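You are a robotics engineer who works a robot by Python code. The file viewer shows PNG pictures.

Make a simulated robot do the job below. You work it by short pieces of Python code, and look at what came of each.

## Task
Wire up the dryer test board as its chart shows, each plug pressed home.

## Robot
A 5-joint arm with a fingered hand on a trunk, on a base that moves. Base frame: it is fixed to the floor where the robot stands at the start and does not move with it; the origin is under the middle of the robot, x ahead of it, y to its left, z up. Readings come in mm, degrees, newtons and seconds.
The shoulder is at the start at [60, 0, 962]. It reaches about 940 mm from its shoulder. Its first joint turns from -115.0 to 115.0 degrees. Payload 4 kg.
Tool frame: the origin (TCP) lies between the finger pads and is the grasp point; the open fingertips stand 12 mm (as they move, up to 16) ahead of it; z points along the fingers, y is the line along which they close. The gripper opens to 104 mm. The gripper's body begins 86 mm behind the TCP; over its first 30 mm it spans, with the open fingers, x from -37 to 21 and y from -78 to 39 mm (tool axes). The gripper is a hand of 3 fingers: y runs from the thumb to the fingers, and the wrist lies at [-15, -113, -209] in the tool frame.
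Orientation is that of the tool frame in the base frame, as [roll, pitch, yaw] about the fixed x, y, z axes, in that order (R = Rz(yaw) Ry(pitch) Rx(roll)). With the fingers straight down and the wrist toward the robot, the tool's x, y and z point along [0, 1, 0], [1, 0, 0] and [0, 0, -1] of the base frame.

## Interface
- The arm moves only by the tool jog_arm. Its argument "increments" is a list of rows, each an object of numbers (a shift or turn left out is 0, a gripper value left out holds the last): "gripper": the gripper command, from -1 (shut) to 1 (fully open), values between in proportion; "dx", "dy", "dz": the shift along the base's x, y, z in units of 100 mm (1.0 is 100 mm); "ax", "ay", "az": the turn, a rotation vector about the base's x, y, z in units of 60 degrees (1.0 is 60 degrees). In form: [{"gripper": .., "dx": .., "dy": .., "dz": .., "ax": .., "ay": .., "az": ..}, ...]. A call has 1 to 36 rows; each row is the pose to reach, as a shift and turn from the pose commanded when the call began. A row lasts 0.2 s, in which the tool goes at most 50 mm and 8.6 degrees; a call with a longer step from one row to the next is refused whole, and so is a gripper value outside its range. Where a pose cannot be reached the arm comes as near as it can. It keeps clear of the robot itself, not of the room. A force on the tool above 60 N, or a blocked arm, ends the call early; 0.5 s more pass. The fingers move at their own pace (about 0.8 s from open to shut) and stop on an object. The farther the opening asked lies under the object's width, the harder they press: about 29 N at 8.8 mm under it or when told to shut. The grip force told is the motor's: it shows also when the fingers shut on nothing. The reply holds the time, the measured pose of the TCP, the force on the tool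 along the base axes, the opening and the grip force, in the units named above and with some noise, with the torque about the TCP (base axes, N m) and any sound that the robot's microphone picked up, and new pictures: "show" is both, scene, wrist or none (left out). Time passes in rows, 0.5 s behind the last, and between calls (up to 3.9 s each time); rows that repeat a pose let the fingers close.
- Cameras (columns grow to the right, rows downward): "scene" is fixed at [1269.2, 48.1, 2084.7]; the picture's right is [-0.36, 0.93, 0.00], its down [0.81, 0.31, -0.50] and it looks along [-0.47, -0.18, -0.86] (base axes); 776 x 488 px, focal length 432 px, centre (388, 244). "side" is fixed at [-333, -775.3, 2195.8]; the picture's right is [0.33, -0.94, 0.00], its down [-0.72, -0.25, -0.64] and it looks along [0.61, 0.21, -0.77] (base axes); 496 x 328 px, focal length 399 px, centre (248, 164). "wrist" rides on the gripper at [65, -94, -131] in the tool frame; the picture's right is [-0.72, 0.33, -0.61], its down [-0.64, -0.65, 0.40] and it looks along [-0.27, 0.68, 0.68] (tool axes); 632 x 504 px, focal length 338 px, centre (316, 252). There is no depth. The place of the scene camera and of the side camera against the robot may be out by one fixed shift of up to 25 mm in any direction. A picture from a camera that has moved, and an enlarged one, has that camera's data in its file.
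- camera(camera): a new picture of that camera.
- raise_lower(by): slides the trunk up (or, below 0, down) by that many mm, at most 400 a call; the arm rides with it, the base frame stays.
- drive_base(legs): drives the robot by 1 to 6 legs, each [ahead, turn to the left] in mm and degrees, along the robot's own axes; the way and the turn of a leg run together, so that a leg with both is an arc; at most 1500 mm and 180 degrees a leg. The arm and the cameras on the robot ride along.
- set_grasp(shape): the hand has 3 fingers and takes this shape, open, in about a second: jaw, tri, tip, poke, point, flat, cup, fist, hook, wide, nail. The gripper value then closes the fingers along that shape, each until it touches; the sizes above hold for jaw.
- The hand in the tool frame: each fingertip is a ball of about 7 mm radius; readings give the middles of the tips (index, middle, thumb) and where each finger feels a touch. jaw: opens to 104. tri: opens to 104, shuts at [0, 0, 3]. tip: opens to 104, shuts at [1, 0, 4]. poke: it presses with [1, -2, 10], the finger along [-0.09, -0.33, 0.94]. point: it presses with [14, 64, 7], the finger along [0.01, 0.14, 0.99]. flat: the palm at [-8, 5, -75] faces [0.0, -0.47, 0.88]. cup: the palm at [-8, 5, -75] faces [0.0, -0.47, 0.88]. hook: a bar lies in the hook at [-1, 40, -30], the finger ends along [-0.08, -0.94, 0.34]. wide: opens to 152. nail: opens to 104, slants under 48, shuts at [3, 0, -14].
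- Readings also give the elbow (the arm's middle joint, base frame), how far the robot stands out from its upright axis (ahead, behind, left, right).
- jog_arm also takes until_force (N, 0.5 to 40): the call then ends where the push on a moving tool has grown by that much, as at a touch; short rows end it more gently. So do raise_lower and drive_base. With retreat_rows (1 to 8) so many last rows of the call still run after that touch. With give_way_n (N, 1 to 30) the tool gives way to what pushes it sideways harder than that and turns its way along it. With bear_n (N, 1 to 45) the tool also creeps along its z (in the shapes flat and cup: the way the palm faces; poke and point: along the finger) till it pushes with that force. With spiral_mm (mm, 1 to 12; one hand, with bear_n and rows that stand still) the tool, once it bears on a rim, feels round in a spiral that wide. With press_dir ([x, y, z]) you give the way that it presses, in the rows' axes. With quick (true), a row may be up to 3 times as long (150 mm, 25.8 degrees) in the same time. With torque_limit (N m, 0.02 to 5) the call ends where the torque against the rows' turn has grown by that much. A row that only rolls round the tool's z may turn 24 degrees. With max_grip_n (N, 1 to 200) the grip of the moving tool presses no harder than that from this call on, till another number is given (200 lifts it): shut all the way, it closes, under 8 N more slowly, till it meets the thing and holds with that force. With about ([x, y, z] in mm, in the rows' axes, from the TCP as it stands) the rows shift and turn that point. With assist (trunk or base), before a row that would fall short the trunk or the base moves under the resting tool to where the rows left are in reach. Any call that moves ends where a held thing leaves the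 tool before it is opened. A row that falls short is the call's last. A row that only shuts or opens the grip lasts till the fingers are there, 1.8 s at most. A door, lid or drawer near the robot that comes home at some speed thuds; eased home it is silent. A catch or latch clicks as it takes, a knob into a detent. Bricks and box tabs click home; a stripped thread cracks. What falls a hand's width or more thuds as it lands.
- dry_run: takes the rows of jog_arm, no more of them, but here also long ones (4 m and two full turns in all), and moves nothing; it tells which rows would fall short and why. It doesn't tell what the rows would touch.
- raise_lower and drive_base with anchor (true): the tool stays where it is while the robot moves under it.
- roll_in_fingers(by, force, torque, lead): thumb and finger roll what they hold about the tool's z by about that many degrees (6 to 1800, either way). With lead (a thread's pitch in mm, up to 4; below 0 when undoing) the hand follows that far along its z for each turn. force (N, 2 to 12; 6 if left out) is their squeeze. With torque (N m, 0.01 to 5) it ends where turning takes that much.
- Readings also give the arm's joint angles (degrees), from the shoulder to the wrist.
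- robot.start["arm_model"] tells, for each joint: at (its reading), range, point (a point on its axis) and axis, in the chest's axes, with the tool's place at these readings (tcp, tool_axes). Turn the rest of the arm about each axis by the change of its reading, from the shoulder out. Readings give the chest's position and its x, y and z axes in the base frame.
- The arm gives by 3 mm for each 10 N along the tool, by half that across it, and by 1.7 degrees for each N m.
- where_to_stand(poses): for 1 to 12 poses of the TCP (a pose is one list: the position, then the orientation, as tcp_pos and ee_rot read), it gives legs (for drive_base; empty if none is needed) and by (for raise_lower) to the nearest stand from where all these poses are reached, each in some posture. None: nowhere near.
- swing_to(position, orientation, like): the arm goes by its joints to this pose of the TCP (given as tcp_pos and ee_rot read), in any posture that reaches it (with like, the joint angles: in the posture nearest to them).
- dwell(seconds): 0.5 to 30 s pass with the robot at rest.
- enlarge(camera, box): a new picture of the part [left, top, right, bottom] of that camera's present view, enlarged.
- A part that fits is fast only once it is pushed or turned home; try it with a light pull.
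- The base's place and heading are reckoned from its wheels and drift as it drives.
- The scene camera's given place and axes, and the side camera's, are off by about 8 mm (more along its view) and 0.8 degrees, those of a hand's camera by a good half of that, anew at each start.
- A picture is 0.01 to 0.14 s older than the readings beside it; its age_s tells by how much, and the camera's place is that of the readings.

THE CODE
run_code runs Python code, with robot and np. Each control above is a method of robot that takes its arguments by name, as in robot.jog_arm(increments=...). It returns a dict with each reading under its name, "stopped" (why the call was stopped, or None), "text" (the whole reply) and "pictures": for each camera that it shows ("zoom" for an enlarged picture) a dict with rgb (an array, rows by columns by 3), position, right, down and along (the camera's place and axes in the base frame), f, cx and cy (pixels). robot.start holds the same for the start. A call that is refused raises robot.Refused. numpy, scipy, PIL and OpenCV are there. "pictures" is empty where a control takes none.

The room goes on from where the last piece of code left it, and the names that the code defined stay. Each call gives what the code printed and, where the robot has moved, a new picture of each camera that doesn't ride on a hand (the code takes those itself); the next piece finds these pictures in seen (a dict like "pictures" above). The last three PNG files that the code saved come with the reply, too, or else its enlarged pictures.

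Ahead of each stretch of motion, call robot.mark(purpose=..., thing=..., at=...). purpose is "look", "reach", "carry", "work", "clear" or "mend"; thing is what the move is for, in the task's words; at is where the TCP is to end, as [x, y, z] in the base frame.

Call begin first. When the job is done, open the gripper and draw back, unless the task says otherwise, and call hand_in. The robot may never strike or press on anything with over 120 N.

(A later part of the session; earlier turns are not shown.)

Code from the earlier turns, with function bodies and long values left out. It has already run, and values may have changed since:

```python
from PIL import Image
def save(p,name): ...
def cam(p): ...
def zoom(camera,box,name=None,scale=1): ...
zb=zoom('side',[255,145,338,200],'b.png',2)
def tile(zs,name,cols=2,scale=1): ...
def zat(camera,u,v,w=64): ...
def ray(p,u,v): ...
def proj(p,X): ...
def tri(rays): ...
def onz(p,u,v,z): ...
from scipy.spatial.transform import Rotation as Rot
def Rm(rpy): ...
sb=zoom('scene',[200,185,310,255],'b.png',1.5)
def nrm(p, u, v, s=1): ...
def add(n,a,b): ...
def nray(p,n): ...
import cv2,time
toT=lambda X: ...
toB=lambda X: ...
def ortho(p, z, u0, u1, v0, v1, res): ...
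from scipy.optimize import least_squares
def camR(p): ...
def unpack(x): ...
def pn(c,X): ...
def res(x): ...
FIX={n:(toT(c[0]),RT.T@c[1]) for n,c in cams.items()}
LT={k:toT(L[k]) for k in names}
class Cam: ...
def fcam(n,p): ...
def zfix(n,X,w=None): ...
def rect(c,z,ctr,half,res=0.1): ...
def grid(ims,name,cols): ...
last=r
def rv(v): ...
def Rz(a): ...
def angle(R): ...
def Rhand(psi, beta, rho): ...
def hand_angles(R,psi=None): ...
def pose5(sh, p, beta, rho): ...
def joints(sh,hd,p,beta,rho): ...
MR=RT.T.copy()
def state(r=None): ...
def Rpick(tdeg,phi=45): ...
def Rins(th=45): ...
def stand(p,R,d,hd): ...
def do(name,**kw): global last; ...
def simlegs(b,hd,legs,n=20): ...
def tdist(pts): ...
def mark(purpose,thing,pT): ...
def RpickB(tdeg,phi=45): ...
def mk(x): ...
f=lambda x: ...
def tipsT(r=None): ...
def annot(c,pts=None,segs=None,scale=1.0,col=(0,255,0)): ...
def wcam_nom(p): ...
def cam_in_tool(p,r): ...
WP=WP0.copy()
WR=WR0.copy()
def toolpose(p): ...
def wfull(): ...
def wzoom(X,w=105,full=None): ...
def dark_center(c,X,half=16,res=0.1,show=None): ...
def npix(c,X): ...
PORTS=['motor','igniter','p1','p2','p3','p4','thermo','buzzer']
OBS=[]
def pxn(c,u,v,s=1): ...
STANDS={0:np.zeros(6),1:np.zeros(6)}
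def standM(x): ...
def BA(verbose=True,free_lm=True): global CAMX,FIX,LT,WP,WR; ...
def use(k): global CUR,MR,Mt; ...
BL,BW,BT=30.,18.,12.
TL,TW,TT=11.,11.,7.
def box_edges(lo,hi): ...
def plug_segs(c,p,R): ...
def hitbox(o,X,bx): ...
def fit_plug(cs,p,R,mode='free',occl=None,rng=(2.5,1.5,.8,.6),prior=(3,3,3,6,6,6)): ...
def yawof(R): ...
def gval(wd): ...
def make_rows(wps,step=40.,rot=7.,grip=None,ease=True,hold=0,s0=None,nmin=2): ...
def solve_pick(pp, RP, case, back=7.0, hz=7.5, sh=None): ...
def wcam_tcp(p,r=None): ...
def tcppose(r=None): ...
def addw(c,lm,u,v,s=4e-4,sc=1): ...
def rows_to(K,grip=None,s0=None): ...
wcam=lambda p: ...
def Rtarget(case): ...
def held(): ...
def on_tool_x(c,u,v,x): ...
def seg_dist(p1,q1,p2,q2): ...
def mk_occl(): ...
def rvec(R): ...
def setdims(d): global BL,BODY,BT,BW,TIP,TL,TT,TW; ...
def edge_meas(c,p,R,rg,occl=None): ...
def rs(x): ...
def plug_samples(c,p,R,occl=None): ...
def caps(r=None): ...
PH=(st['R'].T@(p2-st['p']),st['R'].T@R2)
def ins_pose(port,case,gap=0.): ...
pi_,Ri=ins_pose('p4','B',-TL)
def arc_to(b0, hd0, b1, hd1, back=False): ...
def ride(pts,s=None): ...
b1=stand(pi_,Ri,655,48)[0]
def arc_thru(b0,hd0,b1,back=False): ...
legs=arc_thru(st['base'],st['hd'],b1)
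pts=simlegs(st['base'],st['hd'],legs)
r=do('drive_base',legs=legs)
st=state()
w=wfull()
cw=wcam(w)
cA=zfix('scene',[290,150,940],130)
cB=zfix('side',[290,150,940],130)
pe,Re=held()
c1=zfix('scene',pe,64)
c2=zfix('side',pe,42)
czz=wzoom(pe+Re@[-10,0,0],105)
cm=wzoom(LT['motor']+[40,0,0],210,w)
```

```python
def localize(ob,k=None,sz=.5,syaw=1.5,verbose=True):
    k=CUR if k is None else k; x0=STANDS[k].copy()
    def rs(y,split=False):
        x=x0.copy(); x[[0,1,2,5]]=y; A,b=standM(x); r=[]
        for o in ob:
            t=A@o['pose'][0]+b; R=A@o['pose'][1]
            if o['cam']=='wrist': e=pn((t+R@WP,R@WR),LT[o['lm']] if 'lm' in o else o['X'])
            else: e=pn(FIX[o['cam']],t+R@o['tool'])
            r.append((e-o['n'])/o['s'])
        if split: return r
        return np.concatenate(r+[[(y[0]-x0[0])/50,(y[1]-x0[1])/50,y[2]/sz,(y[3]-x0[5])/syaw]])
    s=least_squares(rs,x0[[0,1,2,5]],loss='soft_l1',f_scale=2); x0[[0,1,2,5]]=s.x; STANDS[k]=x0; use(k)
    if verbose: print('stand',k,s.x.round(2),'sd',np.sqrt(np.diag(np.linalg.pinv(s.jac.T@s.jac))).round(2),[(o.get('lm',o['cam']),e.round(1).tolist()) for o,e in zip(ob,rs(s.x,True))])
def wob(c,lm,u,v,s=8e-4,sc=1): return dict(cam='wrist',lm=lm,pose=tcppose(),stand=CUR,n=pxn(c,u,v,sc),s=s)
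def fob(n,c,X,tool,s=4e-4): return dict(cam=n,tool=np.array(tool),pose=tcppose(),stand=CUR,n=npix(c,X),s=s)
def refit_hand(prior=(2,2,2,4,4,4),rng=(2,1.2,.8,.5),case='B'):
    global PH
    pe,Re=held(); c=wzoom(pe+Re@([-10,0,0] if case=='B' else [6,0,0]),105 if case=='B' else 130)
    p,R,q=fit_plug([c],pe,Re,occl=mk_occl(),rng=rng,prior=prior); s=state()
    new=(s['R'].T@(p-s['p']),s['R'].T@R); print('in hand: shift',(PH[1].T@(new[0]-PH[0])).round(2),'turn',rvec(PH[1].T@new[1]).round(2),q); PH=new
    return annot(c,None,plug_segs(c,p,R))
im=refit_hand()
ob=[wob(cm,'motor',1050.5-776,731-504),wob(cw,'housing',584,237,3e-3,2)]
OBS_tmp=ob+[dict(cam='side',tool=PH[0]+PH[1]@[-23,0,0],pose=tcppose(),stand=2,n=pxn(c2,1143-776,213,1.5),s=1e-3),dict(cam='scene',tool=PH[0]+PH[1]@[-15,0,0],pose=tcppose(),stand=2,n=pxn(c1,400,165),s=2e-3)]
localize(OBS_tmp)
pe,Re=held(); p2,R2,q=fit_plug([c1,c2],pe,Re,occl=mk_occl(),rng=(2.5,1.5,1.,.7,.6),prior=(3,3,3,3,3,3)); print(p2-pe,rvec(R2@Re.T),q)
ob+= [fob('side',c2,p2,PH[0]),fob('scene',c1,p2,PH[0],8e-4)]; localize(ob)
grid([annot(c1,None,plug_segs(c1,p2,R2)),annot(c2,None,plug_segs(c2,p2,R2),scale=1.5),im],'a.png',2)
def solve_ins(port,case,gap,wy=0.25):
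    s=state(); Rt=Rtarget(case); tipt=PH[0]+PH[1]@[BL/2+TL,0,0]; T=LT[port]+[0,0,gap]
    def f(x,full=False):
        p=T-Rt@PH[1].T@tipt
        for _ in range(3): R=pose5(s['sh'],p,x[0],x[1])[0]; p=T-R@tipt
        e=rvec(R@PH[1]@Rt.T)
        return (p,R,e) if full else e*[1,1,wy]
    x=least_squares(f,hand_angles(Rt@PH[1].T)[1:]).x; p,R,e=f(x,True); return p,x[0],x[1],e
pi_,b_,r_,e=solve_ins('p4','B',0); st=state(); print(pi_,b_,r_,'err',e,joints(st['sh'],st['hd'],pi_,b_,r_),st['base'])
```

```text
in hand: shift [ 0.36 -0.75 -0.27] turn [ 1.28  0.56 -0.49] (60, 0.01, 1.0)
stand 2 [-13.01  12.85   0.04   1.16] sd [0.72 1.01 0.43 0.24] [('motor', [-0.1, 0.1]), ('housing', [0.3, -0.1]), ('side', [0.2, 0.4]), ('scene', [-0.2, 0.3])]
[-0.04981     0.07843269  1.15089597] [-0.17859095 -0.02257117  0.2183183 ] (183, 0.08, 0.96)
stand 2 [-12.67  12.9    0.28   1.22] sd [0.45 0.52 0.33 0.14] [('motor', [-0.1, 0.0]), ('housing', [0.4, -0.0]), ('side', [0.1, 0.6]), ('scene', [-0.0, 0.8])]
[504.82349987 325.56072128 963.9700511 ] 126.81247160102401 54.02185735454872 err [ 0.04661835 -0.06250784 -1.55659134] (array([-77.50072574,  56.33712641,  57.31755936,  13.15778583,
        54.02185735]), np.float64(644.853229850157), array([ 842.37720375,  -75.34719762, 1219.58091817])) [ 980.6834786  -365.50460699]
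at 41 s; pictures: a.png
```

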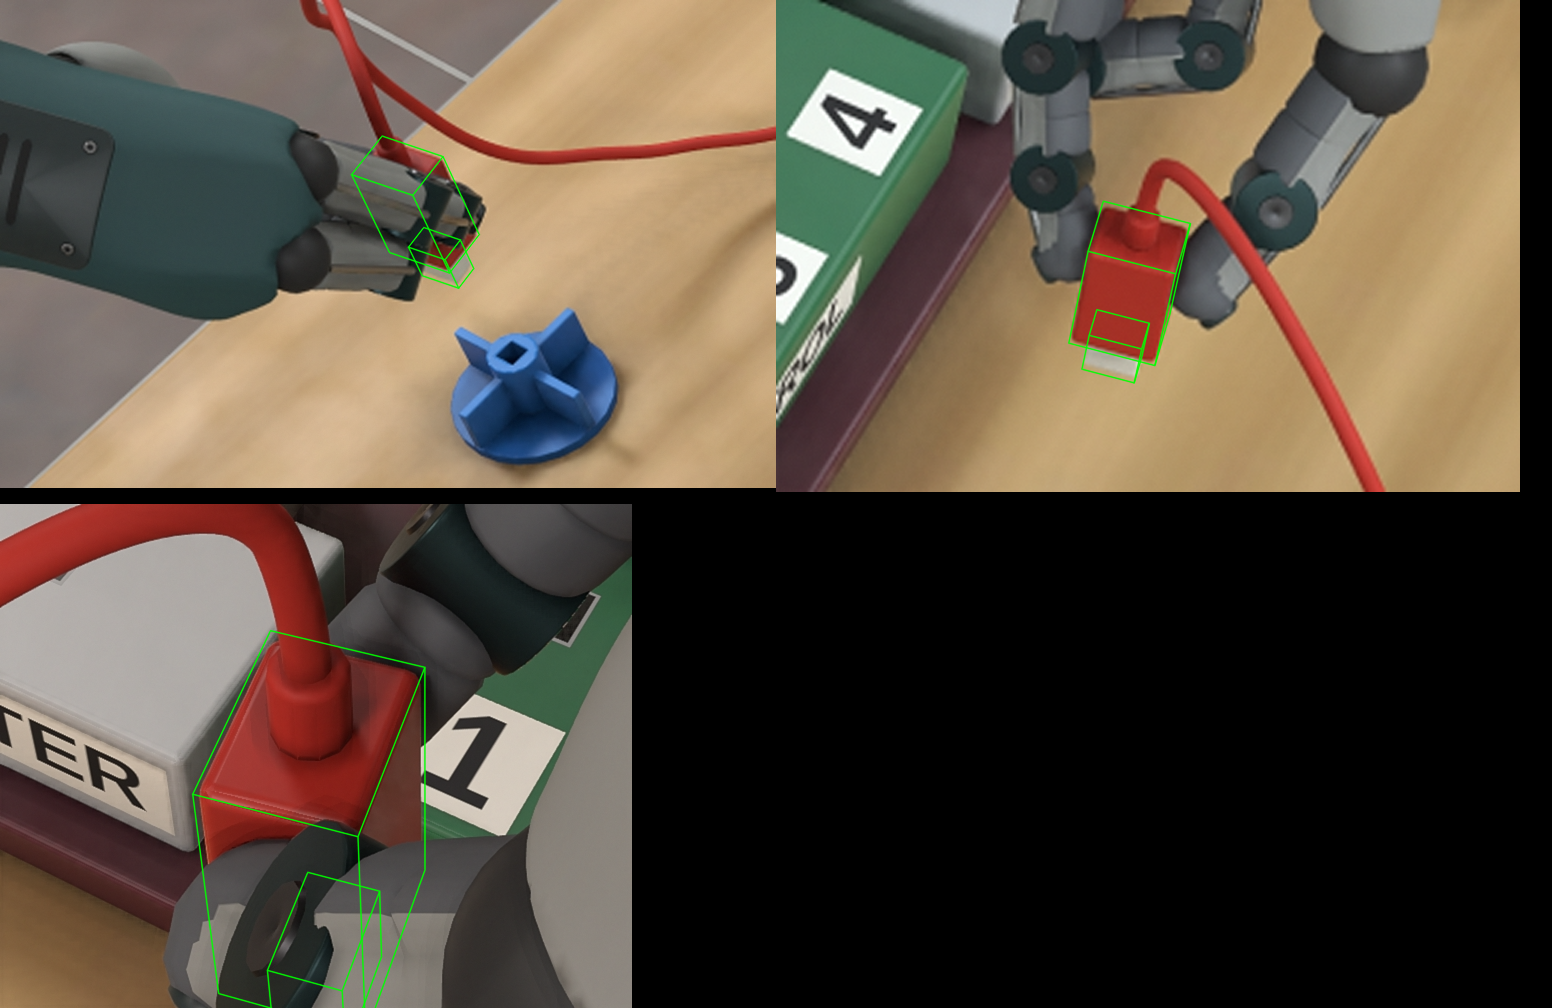

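```python
ph,b_,r_,e=solve_ins('p4','B',10)
rows,Q=make_rows([(np.array([485,295,1050.]),b_,r_),(ph+[0,0,20],b_,r_),(ph,b_,r_)],step=25); print(len(rows))
r=do('jog_arm',increments=rows); print(r['text']); st=state(); print(st['p']-ph)
im=refit_hand(); pe,Re=held()
def port_segs(k):
    c=LT[k]; q=[c+[a,b,0] for a,b in((4,6),(4,-6),(-4,-6),(-4,6))]; return [(q[i],q[(i+1)%4]) for i in range(4)]
c1=zfix('scene',pe-[0,0,15],64); c2=zfix('side',pe-[0,0,15],42); w=wfull(); cw=wcam(w)
grid([annot(c1,None,plug_segs(c1,pe,Re)),annot(c2,None,plug_segs(c2,pe,Re),scale=1.5),im,annot(cw,np.array([LT[k] for k in PORTS]))],'a.png',2)
```

```text
12
time: 44.2
tcp_pos: [796.8, -671.1, 974.1]
ee_rot: [178.9, -40.2, 163.6]
wrist_force: [0.3, 0.6, -0.5]
moment: [-0.01, -0.04, -0.02]
grip_width: 11.0
finger_force: 12.9
shape: tip
fingertips: [[1.3, 12.1, 3.9], [-9.0, -1.6, -58.6], [-0.5, -14.9, 3.5]]
touch: [[0.9, 8.1, 3.5], -, [0.1, -10.6, 2.2]]
joint angles: [-77.4, 55.5, 0.0, 56.9, 0.0, 14.6, 53.8]
elbow: [1038.2, -1137.9, 1220.4]
joints allow a turn about the tool's z of: [0.0, 0.0]
trunk travel left (down, up): [-575.0, 415.0]
robot x, y, heading: [1107.2, -1447.8, 35.5]
stands out: [286.0, 286.0, 835.0, 326.0]
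chest position: [1104.9, -1452.1, 1062.1]
chest axes: [[0.8135, 0.5816, 0.0], [-0.5816, 0.8135, -0.0003], [-0.0002, 0.0002, 1.0]]
[0.48164155 0.79510654 0.39932098]
in hand: shift [ 0.13  0.06 -0.01] turn [ 0.13 -0.37 -0.29] (60, 0.01, 1.0)
at 44 s; pictures: scene, side, a.png
```

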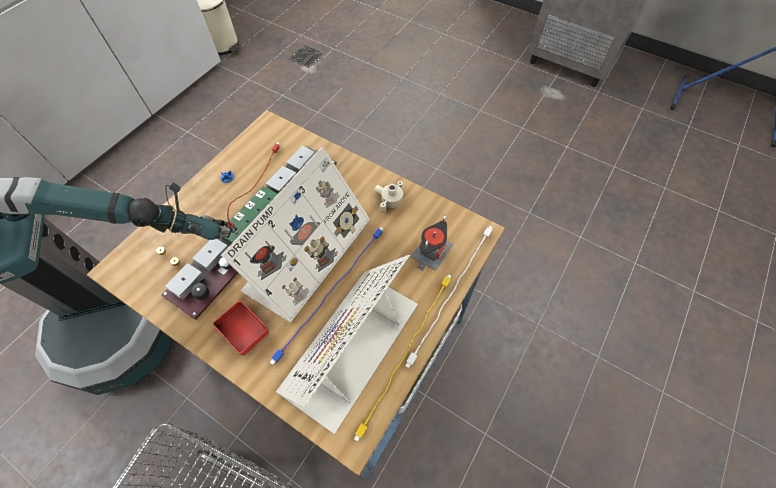

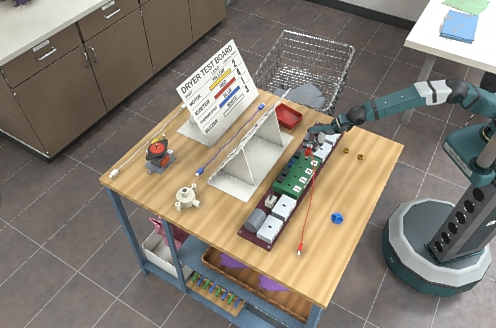

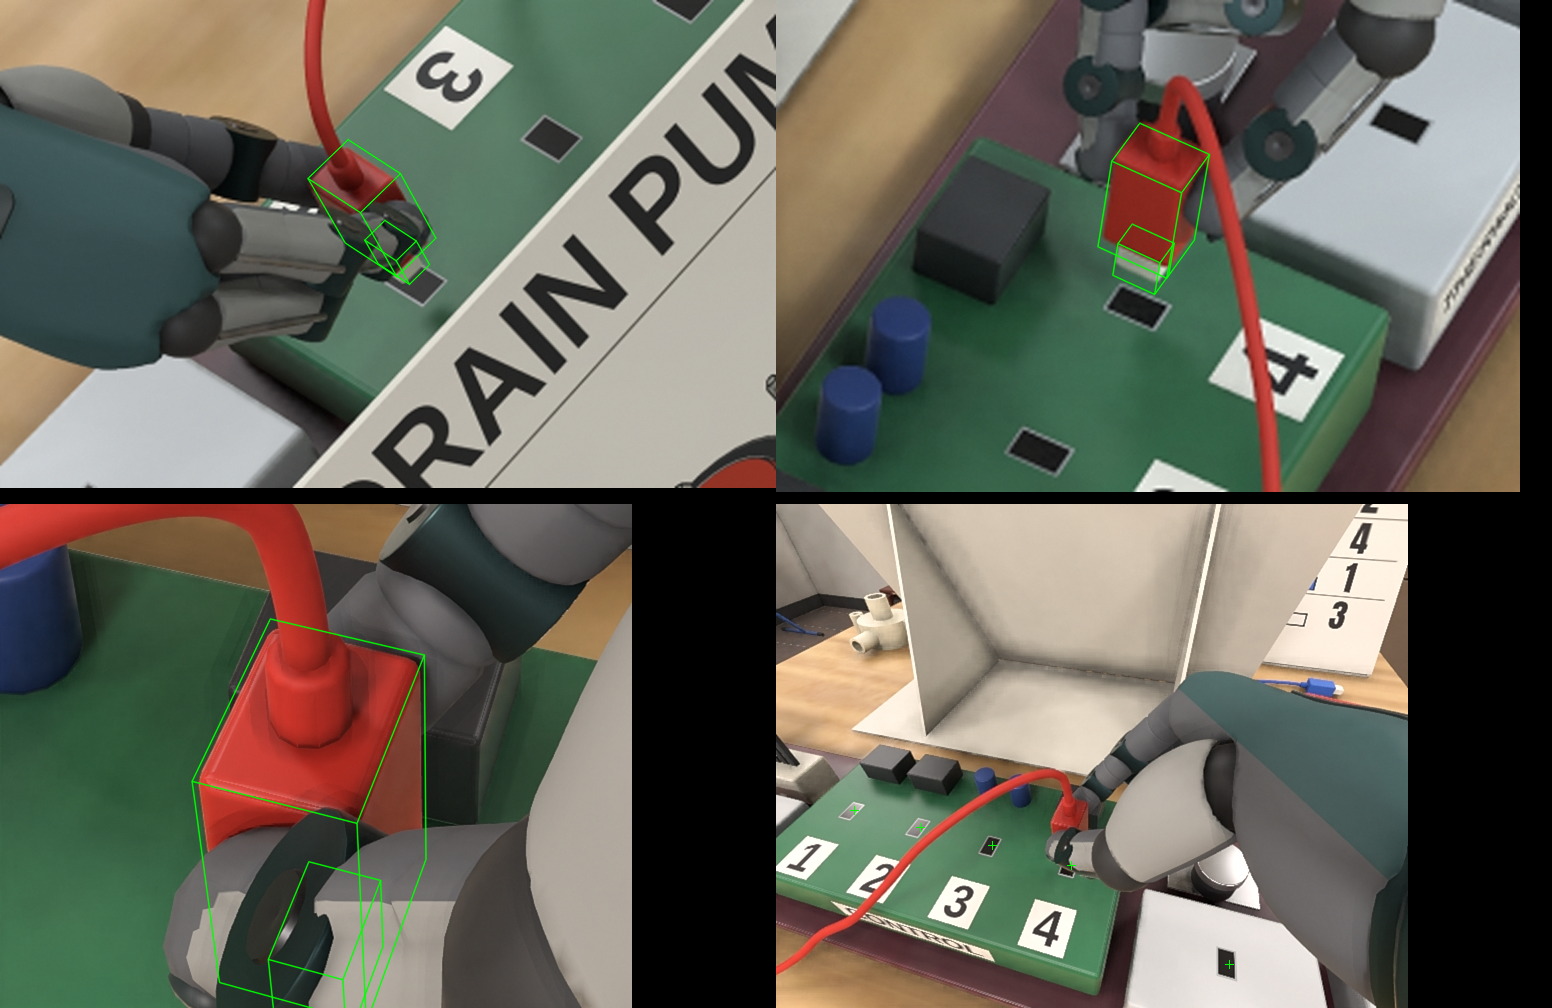

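```python
def rect_center(c,X,hu,hv,search=4,res=0.1,show=None):
    half=max(hu,hv)+search+2; im=rect(c,X[2],X,half,res); g=cv2.GaussianBlur(cv2.cvtColor(im,cv2.COLOR_RGB2LAB).astype(np.float32),(0,0),1.5)
    gu=np.linalg.norm(np.gradient(g,axis=0),axis=2); gv=np.linalg.norm(np.gradient(g,axis=1),axis=2)
    gu=np.sqrt(gu); gv=np.sqrt(gv); a,b=int(round(hu/res)),int(round(hv/res)); S=int(search/res); n=int(round(half/res))
    Gu=cv2.GaussianBlur(cv2.blur(gu,(2*b-9,1)),(0,0),2.5); Gv=cv2.GaussianBlur(cv2.blur(gv,(1,2*a-9)),(0,0),2.5)
    sl=lambda G,di,dj:G[n-S+di:n+S+1+di,n-S+dj:n+S+1+dj]
    parts=[sl(Gu,-a,0),sl(Gu,a,0),sl(Gv,0,-b),sl(Gv,0,b)]; sc=sum(np.log(p_+.05) for p_ in parts)
    i,j=np.unravel_index(np.argmax(sc),sc.shape); q=min(p_[i,j] for p_ in parts)
    Y=np.array([X[0]-(i-S)*res+(half-n*res),X[1]-(j-S)*res+(half-n*res),X[2]])
    if show is not None:
        cv2.rectangle(im,(n+j-S-b,n+i-S-a),(n+j-S+b,n+i-S+a),(255,0,255),1); show.append(cv2.resize(im,(250,250)))
    return Y,q
# number labels as extra landmarks, from the first fixed pictures
sh_=[]
for i in range(1,5):
    X=LT['p%d'%i]+[0,-38,0]; Ys=[]
    for n,z in(('scene',sb),('side',zb)):
        c=fcam(n,z); Y,q=rect_center(c,X,12,12,6,show=sh_); Yp,_=rect_center(c,LT['p%d'%i],4.3,6.3,2); Ys.append(Y-Yp); print(i,n,(Y-Yp).round(2),(Yp-LT['p%d'%i]).round(2),round(q,2))
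grid(sh_,'a.png',4)
```

```text
1 scene [  0.1 -36.    0. ] [-0.1 -0.1  0. ] 3.27
1 side [ -0.6 -35.5   0. ] [ 0.6 -0.5  0. ] 3.34
2 scene [  0.1 -36.1   0. ] [-0.1 -0.1  0. ] 3.32
2 side [ -0.6 -35.5   0. ] [ 0.6 -0.5  0. ] 3.28
3 scene [  0.1 -36.    0. ] [-0.1 -0.1  0. ] 3.21
3 side [ -0.7 -35.5   0. ] [ 0.7 -0.5  0. ] 3.2
4 scene [  0.1 -36.    0. ] [-0.1 -0.1  0. ] 3.19
4 side [ -0.6 -35.6   0. ] [ 0.6 -0.5  0. ] 3.19
at 44 s; pictures: a.png
```

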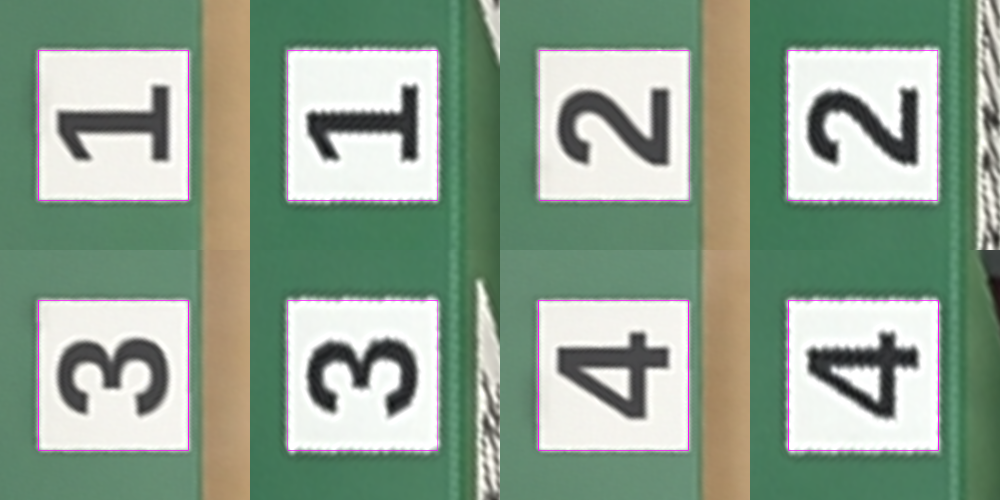

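```python
for i in range(1,5): LT['l%d'%i]=LT['p%d'%i]+[0,-36,0]
def rect_center(c,X,dims,search=4,res=0.1,show=None):
    half=float(np.ceil(np.max(dims)+search+2)); im=rect(c,X[2],X,half,res); g=cv2.GaussianBlur(cv2.cvtColor(im,cv2.COLOR_RGB2LAB).astype(np.float32),(0,0),1.2)
    gu=np.sqrt(np.linalg.norm(np.gradient(g,axis=0),axis=2)); gv=np.sqrt(np.linalg.norm(np.gradient(g,axis=1),axis=2))
    S=int(search/res); n=int(round(half/res)); sl=lambda G,di,dj:G[n-S+di:n+S+1+di,n-S+dj:n+S+1+dj]; parts=[0,0,0,0]
    for hu,hv in dims:
        a,b=int(round(hu/res)),int(round(hv/res))
        Gu=cv2.GaussianBlur(cv2.blur(gu,(2*b-9,1)),(0,0),2.); Gv=cv2.GaussianBlur(cv2.blur(gv,(1,2*a-9)),(0,0),2.)
        parts=[p_+n_/len(dims) for p_,n_ in zip(parts,[sl(Gu,-a,0),sl(Gu,a,0),sl(Gv,0,-b),sl(Gv,0,b)])]
    sc=sum(np.log(p_+.05) for p_ in parts); i,j=np.unravel_index(np.argmax(sc),sc.shape); q=min(p_[i,j] for p_ in parts)
    if i in(0,2*S) or j in(0,2*S): q=0
    Y=np.array([X[0]-(i-S)*res,X[1]-(j-S)*res,X[2]])
    if show is not None:
        cv2.rectangle(im,(n+j-S-b,n+i-S-a),(n+j-S+b,n+i-S+a),(255,0,255),1); show.append(cv2.resize(im,(200,200)))
    return Y,q
def lm_center(c,k,search=4,show=None): return rect_center(c,LT[k],[(12,12)] if k[0]=='l' else [(4,6),(4.7,6.7)],search,show=show)
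FILLED=[]
def board_obs(keys=None,search=4,show=None,qmin=1.0):
    w=wfull(); cw=wcam(w); oc=mk_occl(); ob=[]
    for k in keys or PORTS+['l1','l2','l3','l4']:
        if k in FILLED: continue
        h=12 if k[0]=='l' else 7; Q=LT[k]+np.array([[h,h,0],[h,-h,0],[-h,h,0],[-h,-h,0]]); px=cw.proj(Q)
        if ((Q-cw.pos)@cw.R[:,2]).min()<30 or px.min()<2 or px[:,0].max()>630 or px[:,1].max()>502 or any(oc(cw,x) for x in Q): continue
        c=wzoom(LT[k],int(max(105,np.ptp(px,axis=0).max()*1.9)),w); Y,q=lm_center(c,k,search,show); print('  ',k,(Y-LT[k])[:2].round(1),round(float(q),2),end=';')
        if q>qmin: ob.append(dict(cam='wrist',lm=k,pose=tcppose(),pic=toolpose(c.p),tcp=tcppose(),stand=CUR,n=npix(c,Y),s=6e-4))
    print(); return ob
def pnp(ob,sr=.25):
    s=state(); p0=s['p']+s['R']@WP; R0_=s['R']@WR
    def rs(x):
        A=rv(x[3:]); c=(s['p']+x[:3]+A@s['R']@WP,A@R0_); return np.concatenate([(pn(c,LT[o['lm']])-o['n'])/o['s'] for o in ob]+[x[:3]/3,x[3:]/sr])
    so=least_squares(rs,np.zeros(6),loss='soft_l1',f_scale=2); print('pnp',so.x.round(2),'res',np.abs(so.fun[:-6]).max().round(1)); return s['p']+so.x[:3],rv(so.x[3:])@s['R']
sh_=[]; ob=board_obs(show=sh_); grid(sh_,'a.png',5)
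tp_,tR_=pnp(ob); pw,Rw=tp_+tR_@PH[0],tR_@PH[1]; tipv=np.array([BL/2+TL,0,0])
print('wrist: tip-port',(pw+Rw@tipv-LT['p4']).round(2),rvec(Rw@Rtarget('B').T).round(2))
p2,R2,q=fit_plug([c1,c2],pw,Rw,occl=mk_occl(),rng=(2,1.2,.8,.6),prior=(2,2,2,1,1,1)); print('fixed: tip-port',(p2+R2@tipv-LT['p4']).round(2),rvec(R2@Rtarget('B').T).round(2),q)
for c in(c1,c2): print([(lm_center(c,k,2)[0]-LT[k]).round(2) for k in('p3','p4')])
grid([annot(c1,None,plug_segs(c1,p2,R2)+port_segs('p4'),scale=1.5)[200:620,350:850],annot(c2,None,plug_segs(c2,p2,R2)+port_segs('p4'),scale=3)[200:700,500:1000]],'b.png',2)
```

```text
p1 [-1.3 -1.2] 2.83;   p2 [-1.4 -1. ] 2.78;   p3 [-1.4 -0.7] 3.38;   thermo [-1.5  0. ] 2.97;   l2 [-1. -1.] 2.95;   l3 [-1.1 -0.7] 3.99;   l4 [-1.3 -0.5] 4.11;
pnp [ 1.51  0.44  0.29 -0.17 -0.02 -0.28] res 0.6
wrist: tip-port [ 2.28  1.04 10.55] [-0.45 -0.63 -1.87]
fixed: tip-port [ 2.8   1.16 10.66] [ 0.04 -1.26 -2.47] (150, 0.05, 0.99)
[array([ 0. , -0.1,  0. ]), array([0., 0., 0.])]
[array([0.2, 0. , 0. ]), array([ 0.1, -0.1,  0. ])]
at 44 s; pictures: a.png, b.png
```

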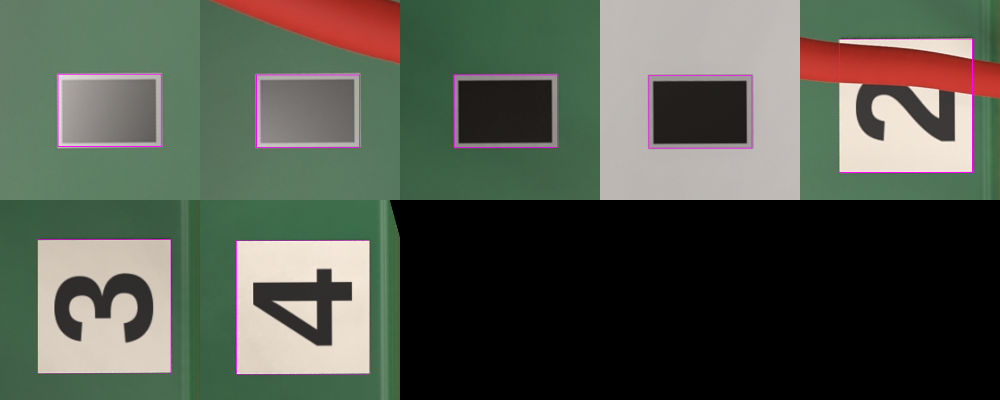

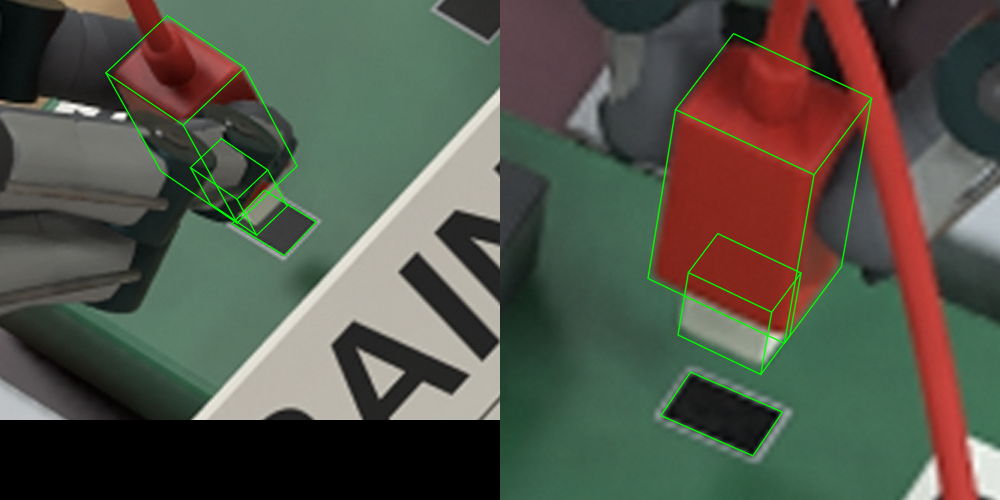

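```python
def corr_plan(pc,Rc,port,case,wy=.25):
    # pc,Rc: measured plug pose. Returns the reported TCP pose that puts the tip on the port's face
    s=state(); Rt=Rtarget(case); R00=pose5(s['sh'],s['p'],s['beta'],s['rho'])[0]; tip=pc+Rc@tipv; arm=tip-s['p']
    def f(x,full=False):
        p=s['p']+LT[port]-tip
        for _ in range(3): dR=pose5(s['sh'],p,x[0],x[1])[0]@R00.T; p=LT[port]-dR@arm
        e=rvec(dR@Rc@Rt.T); return (p,e) if full else e*[1,1,wy]
    x=least_squares(f,[s['beta'],s['rho']]).x; p,e=f(x,True); return p,x[0],x[1],e
def mid(a,b): return (a[0]+b[0])/2,Rot.from_matrix([a[1],b[1]]).mean().as_matrix()
pm,Rm_=mid((pw,Rw),(p2,R2)); p0_,b_,r_,e=corr_plan(pm,Rm_,'p4','B'); print(p0_,b_,r_,e)
OBS+=ob
mark('work','red lead plug into control port 4',p0_-[0,0,TL])
K=[(p0_+[0,0,h],b_,r_) for h in (7,4,2.5,1.2,0,-1.2,-2.4,-3.6,-4.8,-6)]
r=do('jog_arm',increments=rows_to(K),until_force=4); print(r['text']); st=state(); print(st['p']-p0_, MR@np.array(r['wrist_force']))
def look_port(port,case='B',fit=True):
    im=refit_hand(case=case) if fit else None; pe,Re=held(); c1=zfix('scene',pe-[0,0,10],64); c2=zfix('side',pe-[0,0,10],42)
    grid([annot(c1,scale=1.5)[150:650,330:830],annot(c2,scale=3)[250:750,500:1000]]+([im] if fit else []),'a.png',3); return c1,c2
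c1,c2=look_port('p4')
```

```text
[503.27447195 325.07271366 963.73429434] 126.21836123242927 54.429955375197935 [ 0.07098842 -0.0936026  -2.39397666]
time: 46.8
tcp_pos: [793.5, -673.4, 961.8]
ee_rot: [178.4, -41.0, 163.8]
wrist_force: [0.3, -0.3, 1.5]
moment: [-0.02, 0.0, -0.02]
grip_width: 10.2
finger_force: 26.6
shape: tip
fingertips: [[0.8, 11.1, 4.0], [-9.0, -1.6, -58.6], [0.9, -14.1, 2.6]]
touch: [[1.0, 8.1, 4.0], -, [1.2, -9.7, 3.8]]
joint angles: [-77.7, 56.1, 0.0, 58.4, 0.0, 11.6, 54.4]
elbow: [1032.7, -1141.0, 1221.6]
joints allow a turn about the tool's z of: [0.0, 0.0]
trunk travel left (down, up): [-575.0, 415.0]
robot x, y, heading: [1107.2, -1447.8, 35.5]
stands out: [286.0, 286.0, 836.0, 326.0]
chest position: [1105.0, -1452.2, 1062.0]
chest axes: [[0.8135, 0.5816, 0.0], [-0.5816, 0.8135, -0.0001], [0.0, 0.0001, 1.0]]
stopped in row 10: the force on the tool changed by as much as was asked; the commanded pose now lies on the row's line, as far along as the tool got
[-0.67100277 -1.69798682 -1.66467852] [ 0.3595298  -0.2251415   1.50001654]
in hand: shift [-0.36  0.13 -0.42] turn [ 0.77  0.68 -0.49] (53, 0.01, 1.0)
at 47 s; pictures: scene, side, a.png
```

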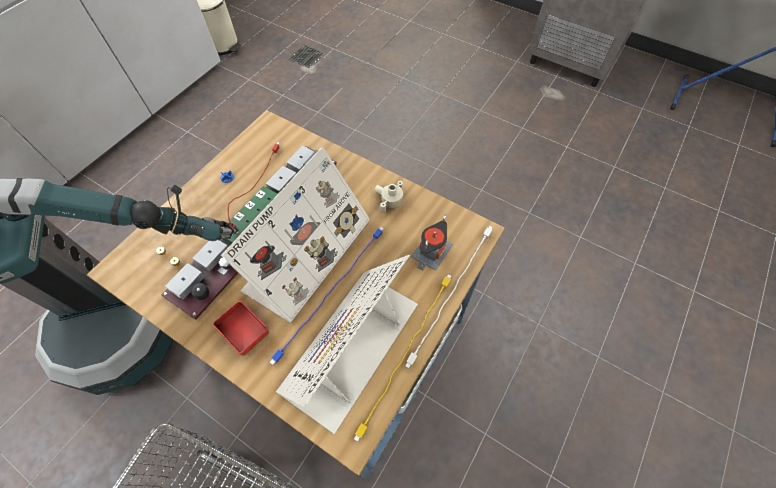

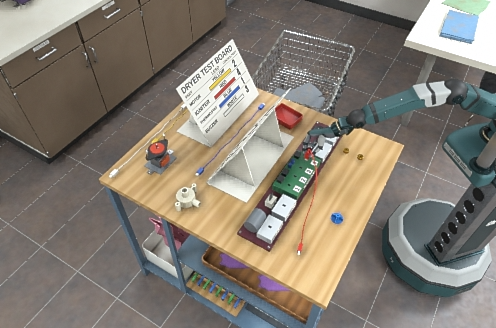

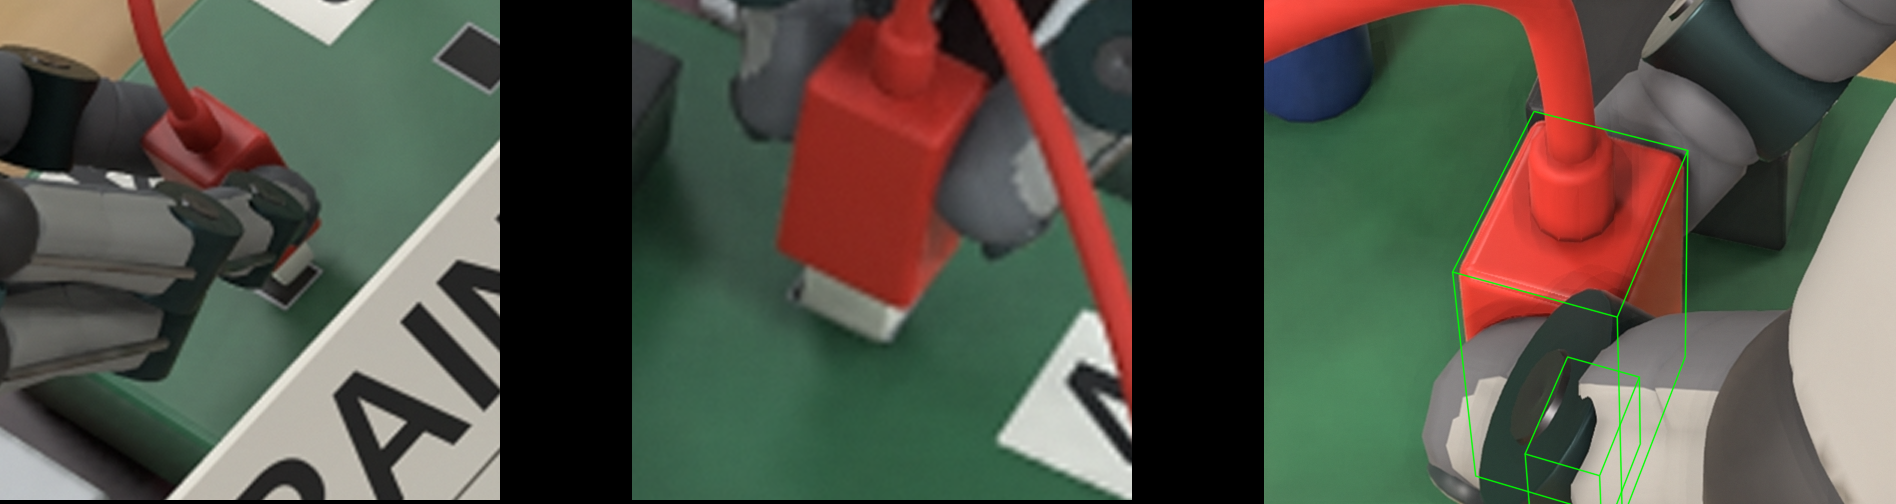

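```python
def measure(port,case='B',keys=None,show=True):
    im=refit_hand(case=case); ob=board_obs(keys); tp_,tR_=pnp(ob); pw,Rw=tp_+tR_@PH[0],tR_@PH[1]
    c1=zfix('scene',pw-[0,0,12],64); c2=zfix('side',pw-[0,0,12],42)
    print('wrist: tip-port',(pw+Rw@tipv-LT[port]).round(2),rvec(Rw@Rtarget(case).T).round(2))
    p2,R2,q=fit_plug([c1,c2],pw,Rw,occl=mk_occl(),rng=(1.5,1.,.7,.6),prior=(1.5,1.5,1.5,1,1,1)); print('fixed: tip-port',(p2+R2@tipv-LT[port]).round(2),rvec(R2@Rtarget(case).T).round(2),q)
    if show: grid([annot(c1,None,plug_segs(c1,p2,R2)+port_segs(port),scale=2)[240:740,520:1020],annot(c2,None,plug_segs(c2,p2,R2)+port_segs(port),scale=3)[240:740,500:1000],im],'a.png',3)
    return (pw,Rw),(p2,R2),ob
mw,mf,ob=measure('p4')
```

```text
in hand: shift [-0.01  0.02 -0.01] turn [ 0.13  0.02 -0.04] (53, 0.01, 1.0)
   p1 [-0.3 -1.6] 2.75;   p2 [-0.5 -1.5] 2.73;   p3 [-0.6 -1.2] 3.42;   thermo [-0.8 -0.7] 2.75;   l2 [-0.2 -1.5] 0.61;   l3 [-0.4 -1.2] 4.12;   l4 [-0.6 -1.1] 4.11;
pnp [ 0.8   0.94  0.35 -0.11  0.03 -0.18] res 0.6
wrist: tip-port [-2.4  -1.21 -1.25] [-0.49  0.91 -2.79]
fixed: tip-port [-1.9  -1.22 -0.84] [ 0.2   0.58 -3.42] (152, 0.05, 0.99)
at 47 s; pictures: a.png
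```

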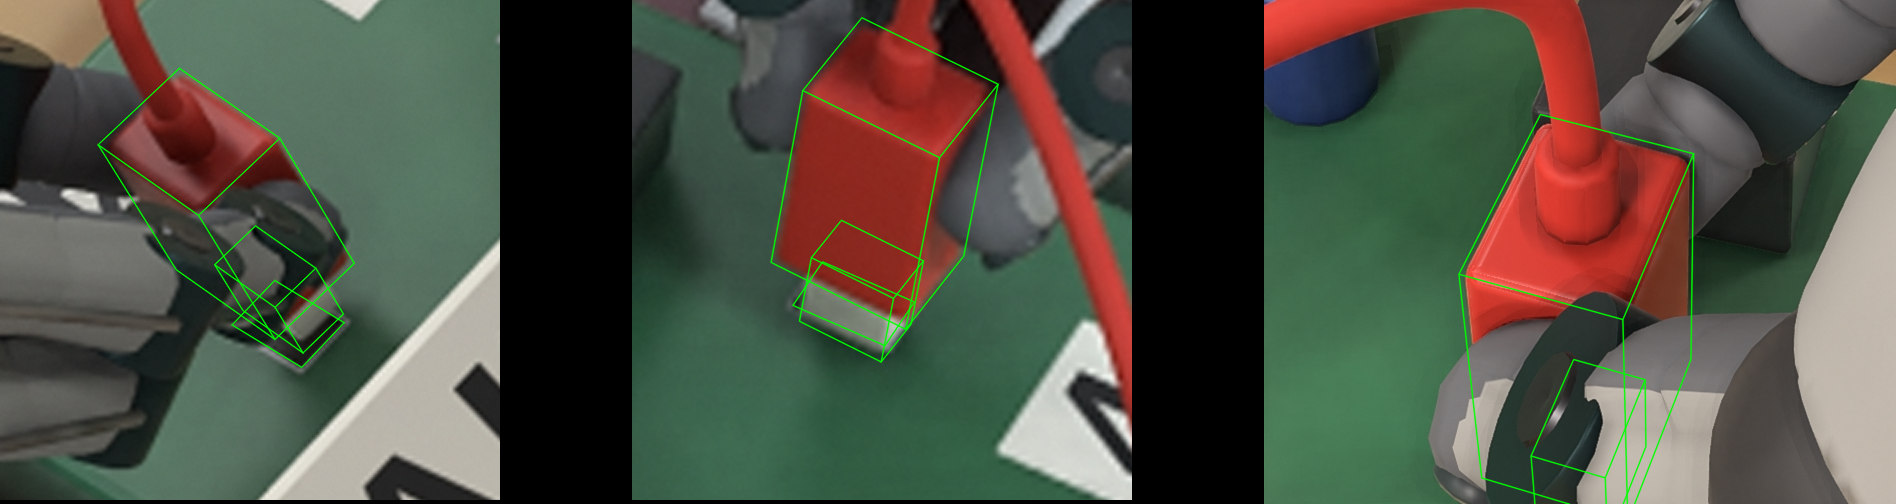

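```python
OBS+=ob
p0_,b_,r_,e=corr_plan(*mid(mw,mf),'p4','B',.5); st=state(); print(p0_-st['p'],b_-st['beta'],r_-st['rho'],e)
mark('mend','red lead plug into control port 4',p0_)
K=[(st['p']+[0,0,1.8],st['beta'],st['rho']),((st['p']+p0_)/2+[0,0,1.5],b_,r_),(p0_+[0,0,1.0],b_,r_)]
r=do('jog_arm',increments=rows_to(K)); st=state(); print(st['p']-p0_, MR@np.array(r['wrist_force']),r['finger_force'])
mw,mf,ob=measure('p4')
```

```text
[1.50029268 1.01441726 1.09605255] 0.33775834240097424 -1.4259822807817386 [ 0.28234543 -0.37542867 -2.3716871 ]
[1.09444061 0.1970404  0.20384341] [ 0.58478346  0.13424154 -0.30001252] 12.9
in hand: shift [ 0.16 -0.11 -0.44] turn [ 4.01  0.42 -1.09] (43, 0.02, 1.0)
   p1 [ 1.1 -2.9] 2.81;   p2 [ 0.9 -2.7] 2.88;   p3 [ 0.6 -2.4] 3.35;   thermo [-0.1 -1.7] 3.03;   l2 [ 1.2 -2.5] 2.94;   l3 [ 0.8 -2.3] 3.79;   l4 [ 0.5 -2.1] 3.94;
pnp [-0.12  1.75  1.   -0.13 -0.02 -0.25] res 0.7
wrist: tip-port [-0.88  0.42  0.48] [-1.18  0.48 -6.26]
fixed: tip-port [-0.45 -0.2   1.09] [-1.21  0.11 -6.9 ] (171, 0.05, 0.98)
at 48 s; pictures: scene, side, a.png
```

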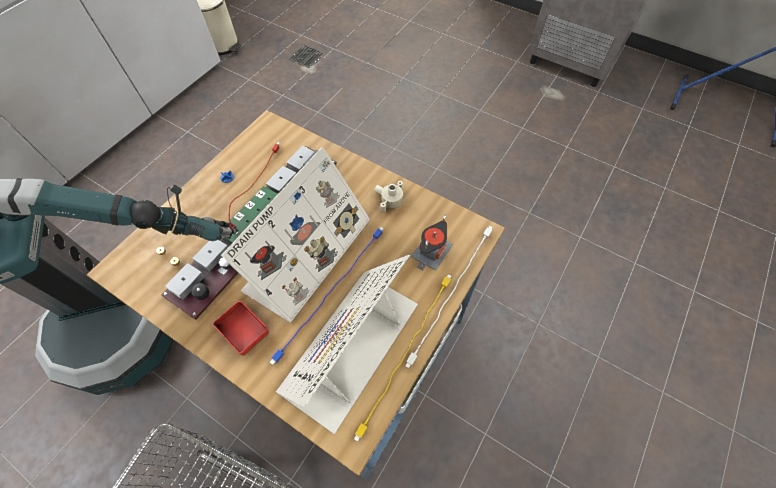

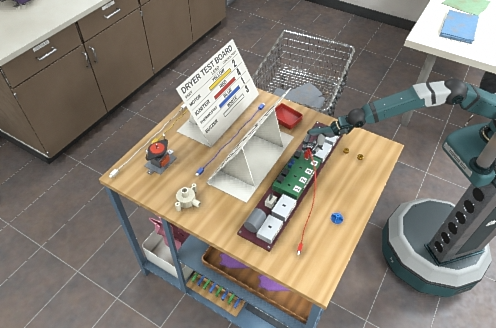

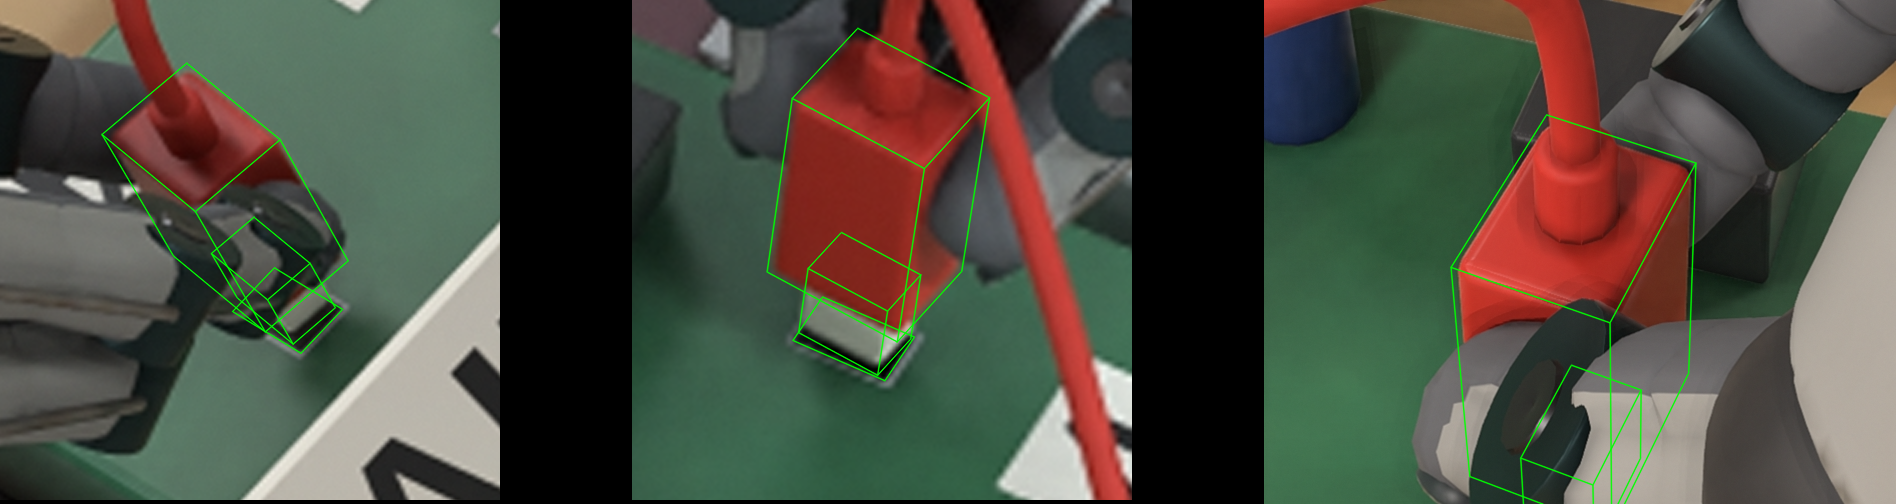

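```python
print(last['fingertips'],last.get('touch'))
OBS+=ob
p0_,b_,r_,e=corr_plan(*mid(mw,mf),'p4','B',.3); st=state(); print(p0_-st['p'],b_-st['beta'],r_-st['rho'],e)
mark('work','red lead plug into control port 4',p0_-[0,0,TL])
K=[(p0_+[0,0,h],b_,r_) for h in (0.3,-.8,-2,-3.2,-4.4,-5.6,-6.8,-8)]
r=do('jog_arm',increments=rows_to(K),until_force=6); print(r['text']); st=state(); print(st['p']-p0_, MR@np.array(r['wrist_force']))
mw,mf,ob=measure('p4')
```

```text
[[1.0, 11.9, 3.3], [-9.0, -1.6, -58.6], [2.1, -14.3, 3.6]] [[0.2, 7.4, 4.5], None, [0.6, -10.1, 3.0]]
[ 0.31505442 -0.85072625 -0.78476486] -0.7409610331979763 -1.6780807663293444 [ 0.23899337 -0.29995834 -5.55786562]
time: 49.6
tcp_pos: [795.1, -673.0, 958.3]
ee_rot: [176.2, -39.6, 166.8]
wrist_force: [0.1, -0.6, 5.0]
moment: [0.01, 0.01, 0.01]
grip_width: 10.9
finger_force: 28.9
shape: tip
fingertips: [[1.0, 11.9, 3.3], [-9.0, -1.6, -58.6], [0.7, -13.6, 2.7]]
touch: [[0.9, 8.3, 4.1], -, [1.3, -9.1, 3.7]]
joint angles: [-77.6, 56.2, 0.0, 58.8, 0.0, 10.6, 51.6]
elbow: [1036.6, -1136.2, 1219.2]
joints allow a turn about the tool's z of: [0.0, 0.0]
trunk travel left (down, up): [-575.0, 415.0]
robot x, y, heading: [1107.2, -1447.8, 35.5]
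stands out: [286.0, 286.0, 836.0, 326.0]
chest position: [1106.3, -1452.2, 1062.7]
chest axes: [[0.8135, 0.5816, 0.0001], [-0.5816, 0.8135, 0.0002], [0.0, -0.0003, 1.0]]
[-1.43988424  0.3868897  -4.01519488] [ 0.23174587 -0.56201312  5.00004351]
in hand: shift [-0.4   0.78  0.01] turn [-2.13  0.34 -0.02] (57, 0.01, 1.0)
   p1 [-1.  -1.6] 2.62;   p2 [-1.  -1.4] 2.75;   p3 [-1.2 -1.1] 3.41;   thermo [-1.5 -0.5] 2.76;   l2 [-0.8 -1.3] 3.85;   l3 [-0.9 -1.1] 3.82;   l4 [-1.2 -1. ] 4.05;
pnp [ 1.41  0.73  0.51 -0.16 -0.03 -0.24] res 0.9
wrist: tip-port [-0.17  0.36 -4.45] [ 0.03  0.24 -3.15]
fixed: tip-port [ 0.41 -0.11 -3.35] [ 0.91 -0.12 -3.23] (146, 0.05, 0.95)
at 50 s; pictures: scene, side, a.png
```

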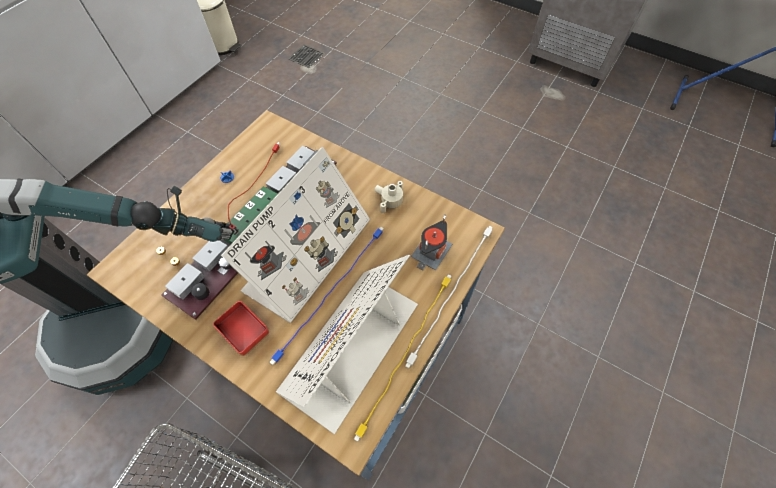

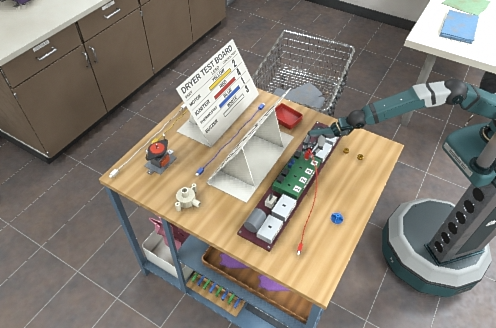

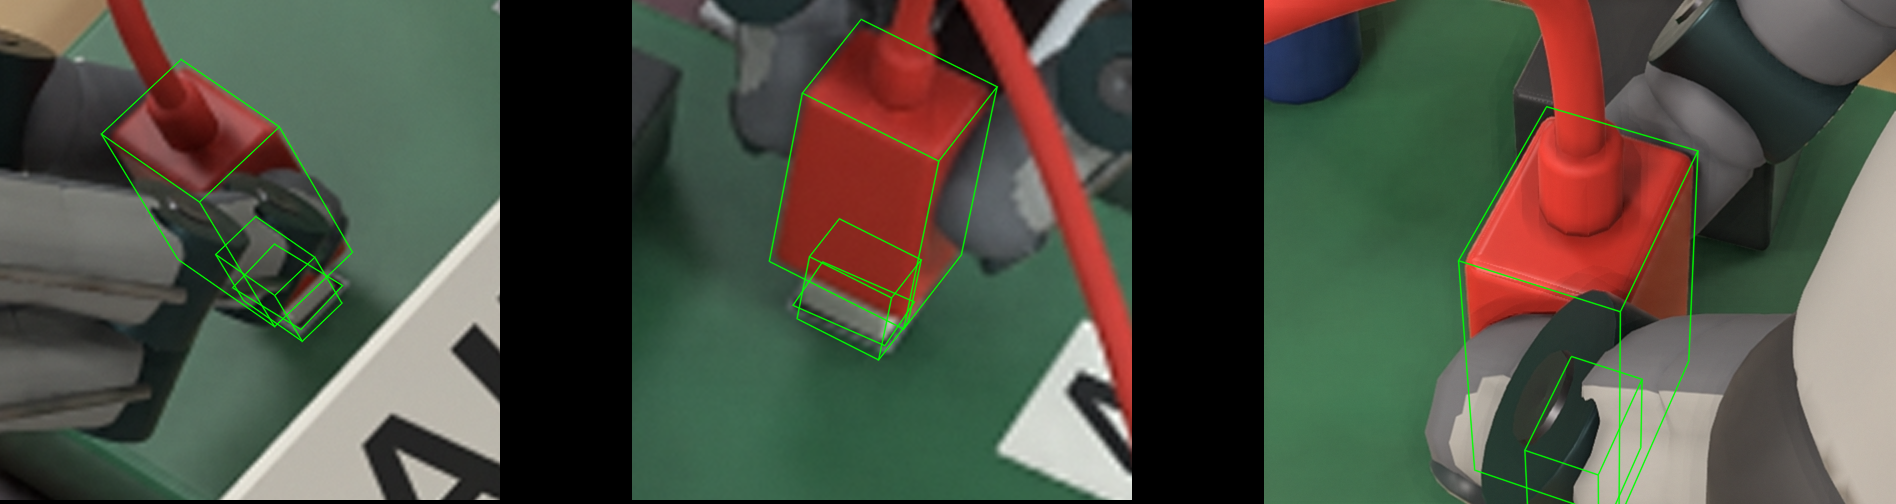

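```python
OBS+=ob
def zrows(hs,du=0.,**kw):
    s=state(); return rows_to([(s['p']+[du*abs(h)/max(np.abs(hs)),0,h],s['beta'],s['rho']) for h in hs],**kw)
r=do('jog_arm',increments=zrows(-np.arange(1,11)*1.3),until_force=15); print(r['text']); st=state(); print(st['p']-p0_, MR@np.array(r['wrist_force']))
mw,mf,ob=measure('p4')
```

```text
time: 51.8
tcp_pos: [795.3, -673.1, 949.5]
ee_rot: [175.8, -39.7, 167.1]
wrist_force: [1.6, -0.5, 11.1]
moment: [-0.04, 0.07, 0.0]
grip_width: 10.2
finger_force: 28.8
shape: tip
fingertips: [[1.0, 11.9, 3.3], [-9.0, -1.6, -58.6], [1.7, -13.5, 1.4]]
touch: [[1.4, 9.2, 3.6], -, [1.5, -8.8, 3.1]]
joint angles: [-77.6, 57.1, 0.0, 58.8, 0.0, 9.6, 51.6]
elbow: [1033.9, -1138.4, 1213.7]
joints allow a turn about the tool's z of: [0.0, 0.0]
trunk travel left (down, up): [-575.0, 415.0]
robot x, y, heading: [1107.2, -1447.8, 35.5]
stands out: [286.0, 286.0, 836.0, 326.0]
chest position: [1105.7, -1452.8, 1060.9]
chest axes: [[0.8134, 0.5817, 0.0002], [-0.5817, 0.8134, 0.001], [0.0004, -0.0009, 1.0]]
heard: snap
[ -1.22260782   0.33348757 -12.81519142] [ 1.67134977 -0.12840566 11.10000459]
in hand: shift [-0.33  0.48  0.02] turn [-0.54 -0.45  0.08] (53, 0.01, 1.0)
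   p1 [-0.1 -2. ] 2.69;   p2 [-0.2 -1.7] 2.18;   p3 [-0.5 -1.4] 3.52;   thermo [-0.8 -0.6] 2.74;   l2 [ 0.2 -1.7] 3.96;   l3 [-0.1 -1.4] 3.94;   l4 [-0.4 -1.2] 3.92;
pnp [ 0.74  0.91  0.54 -0.29  0.02 -0.3 ] res 0.6
wrist: tip-port [ -0.45   1.1  -12.86] [ 0.28 -0.07 -2.62]
fixed: tip-port [  0.65  -0.04 -11.82] [ 0.33 -1.04 -2.57] (134, 0.05, 0.96)
at 52 s; pictures: scene, side, a.png
```

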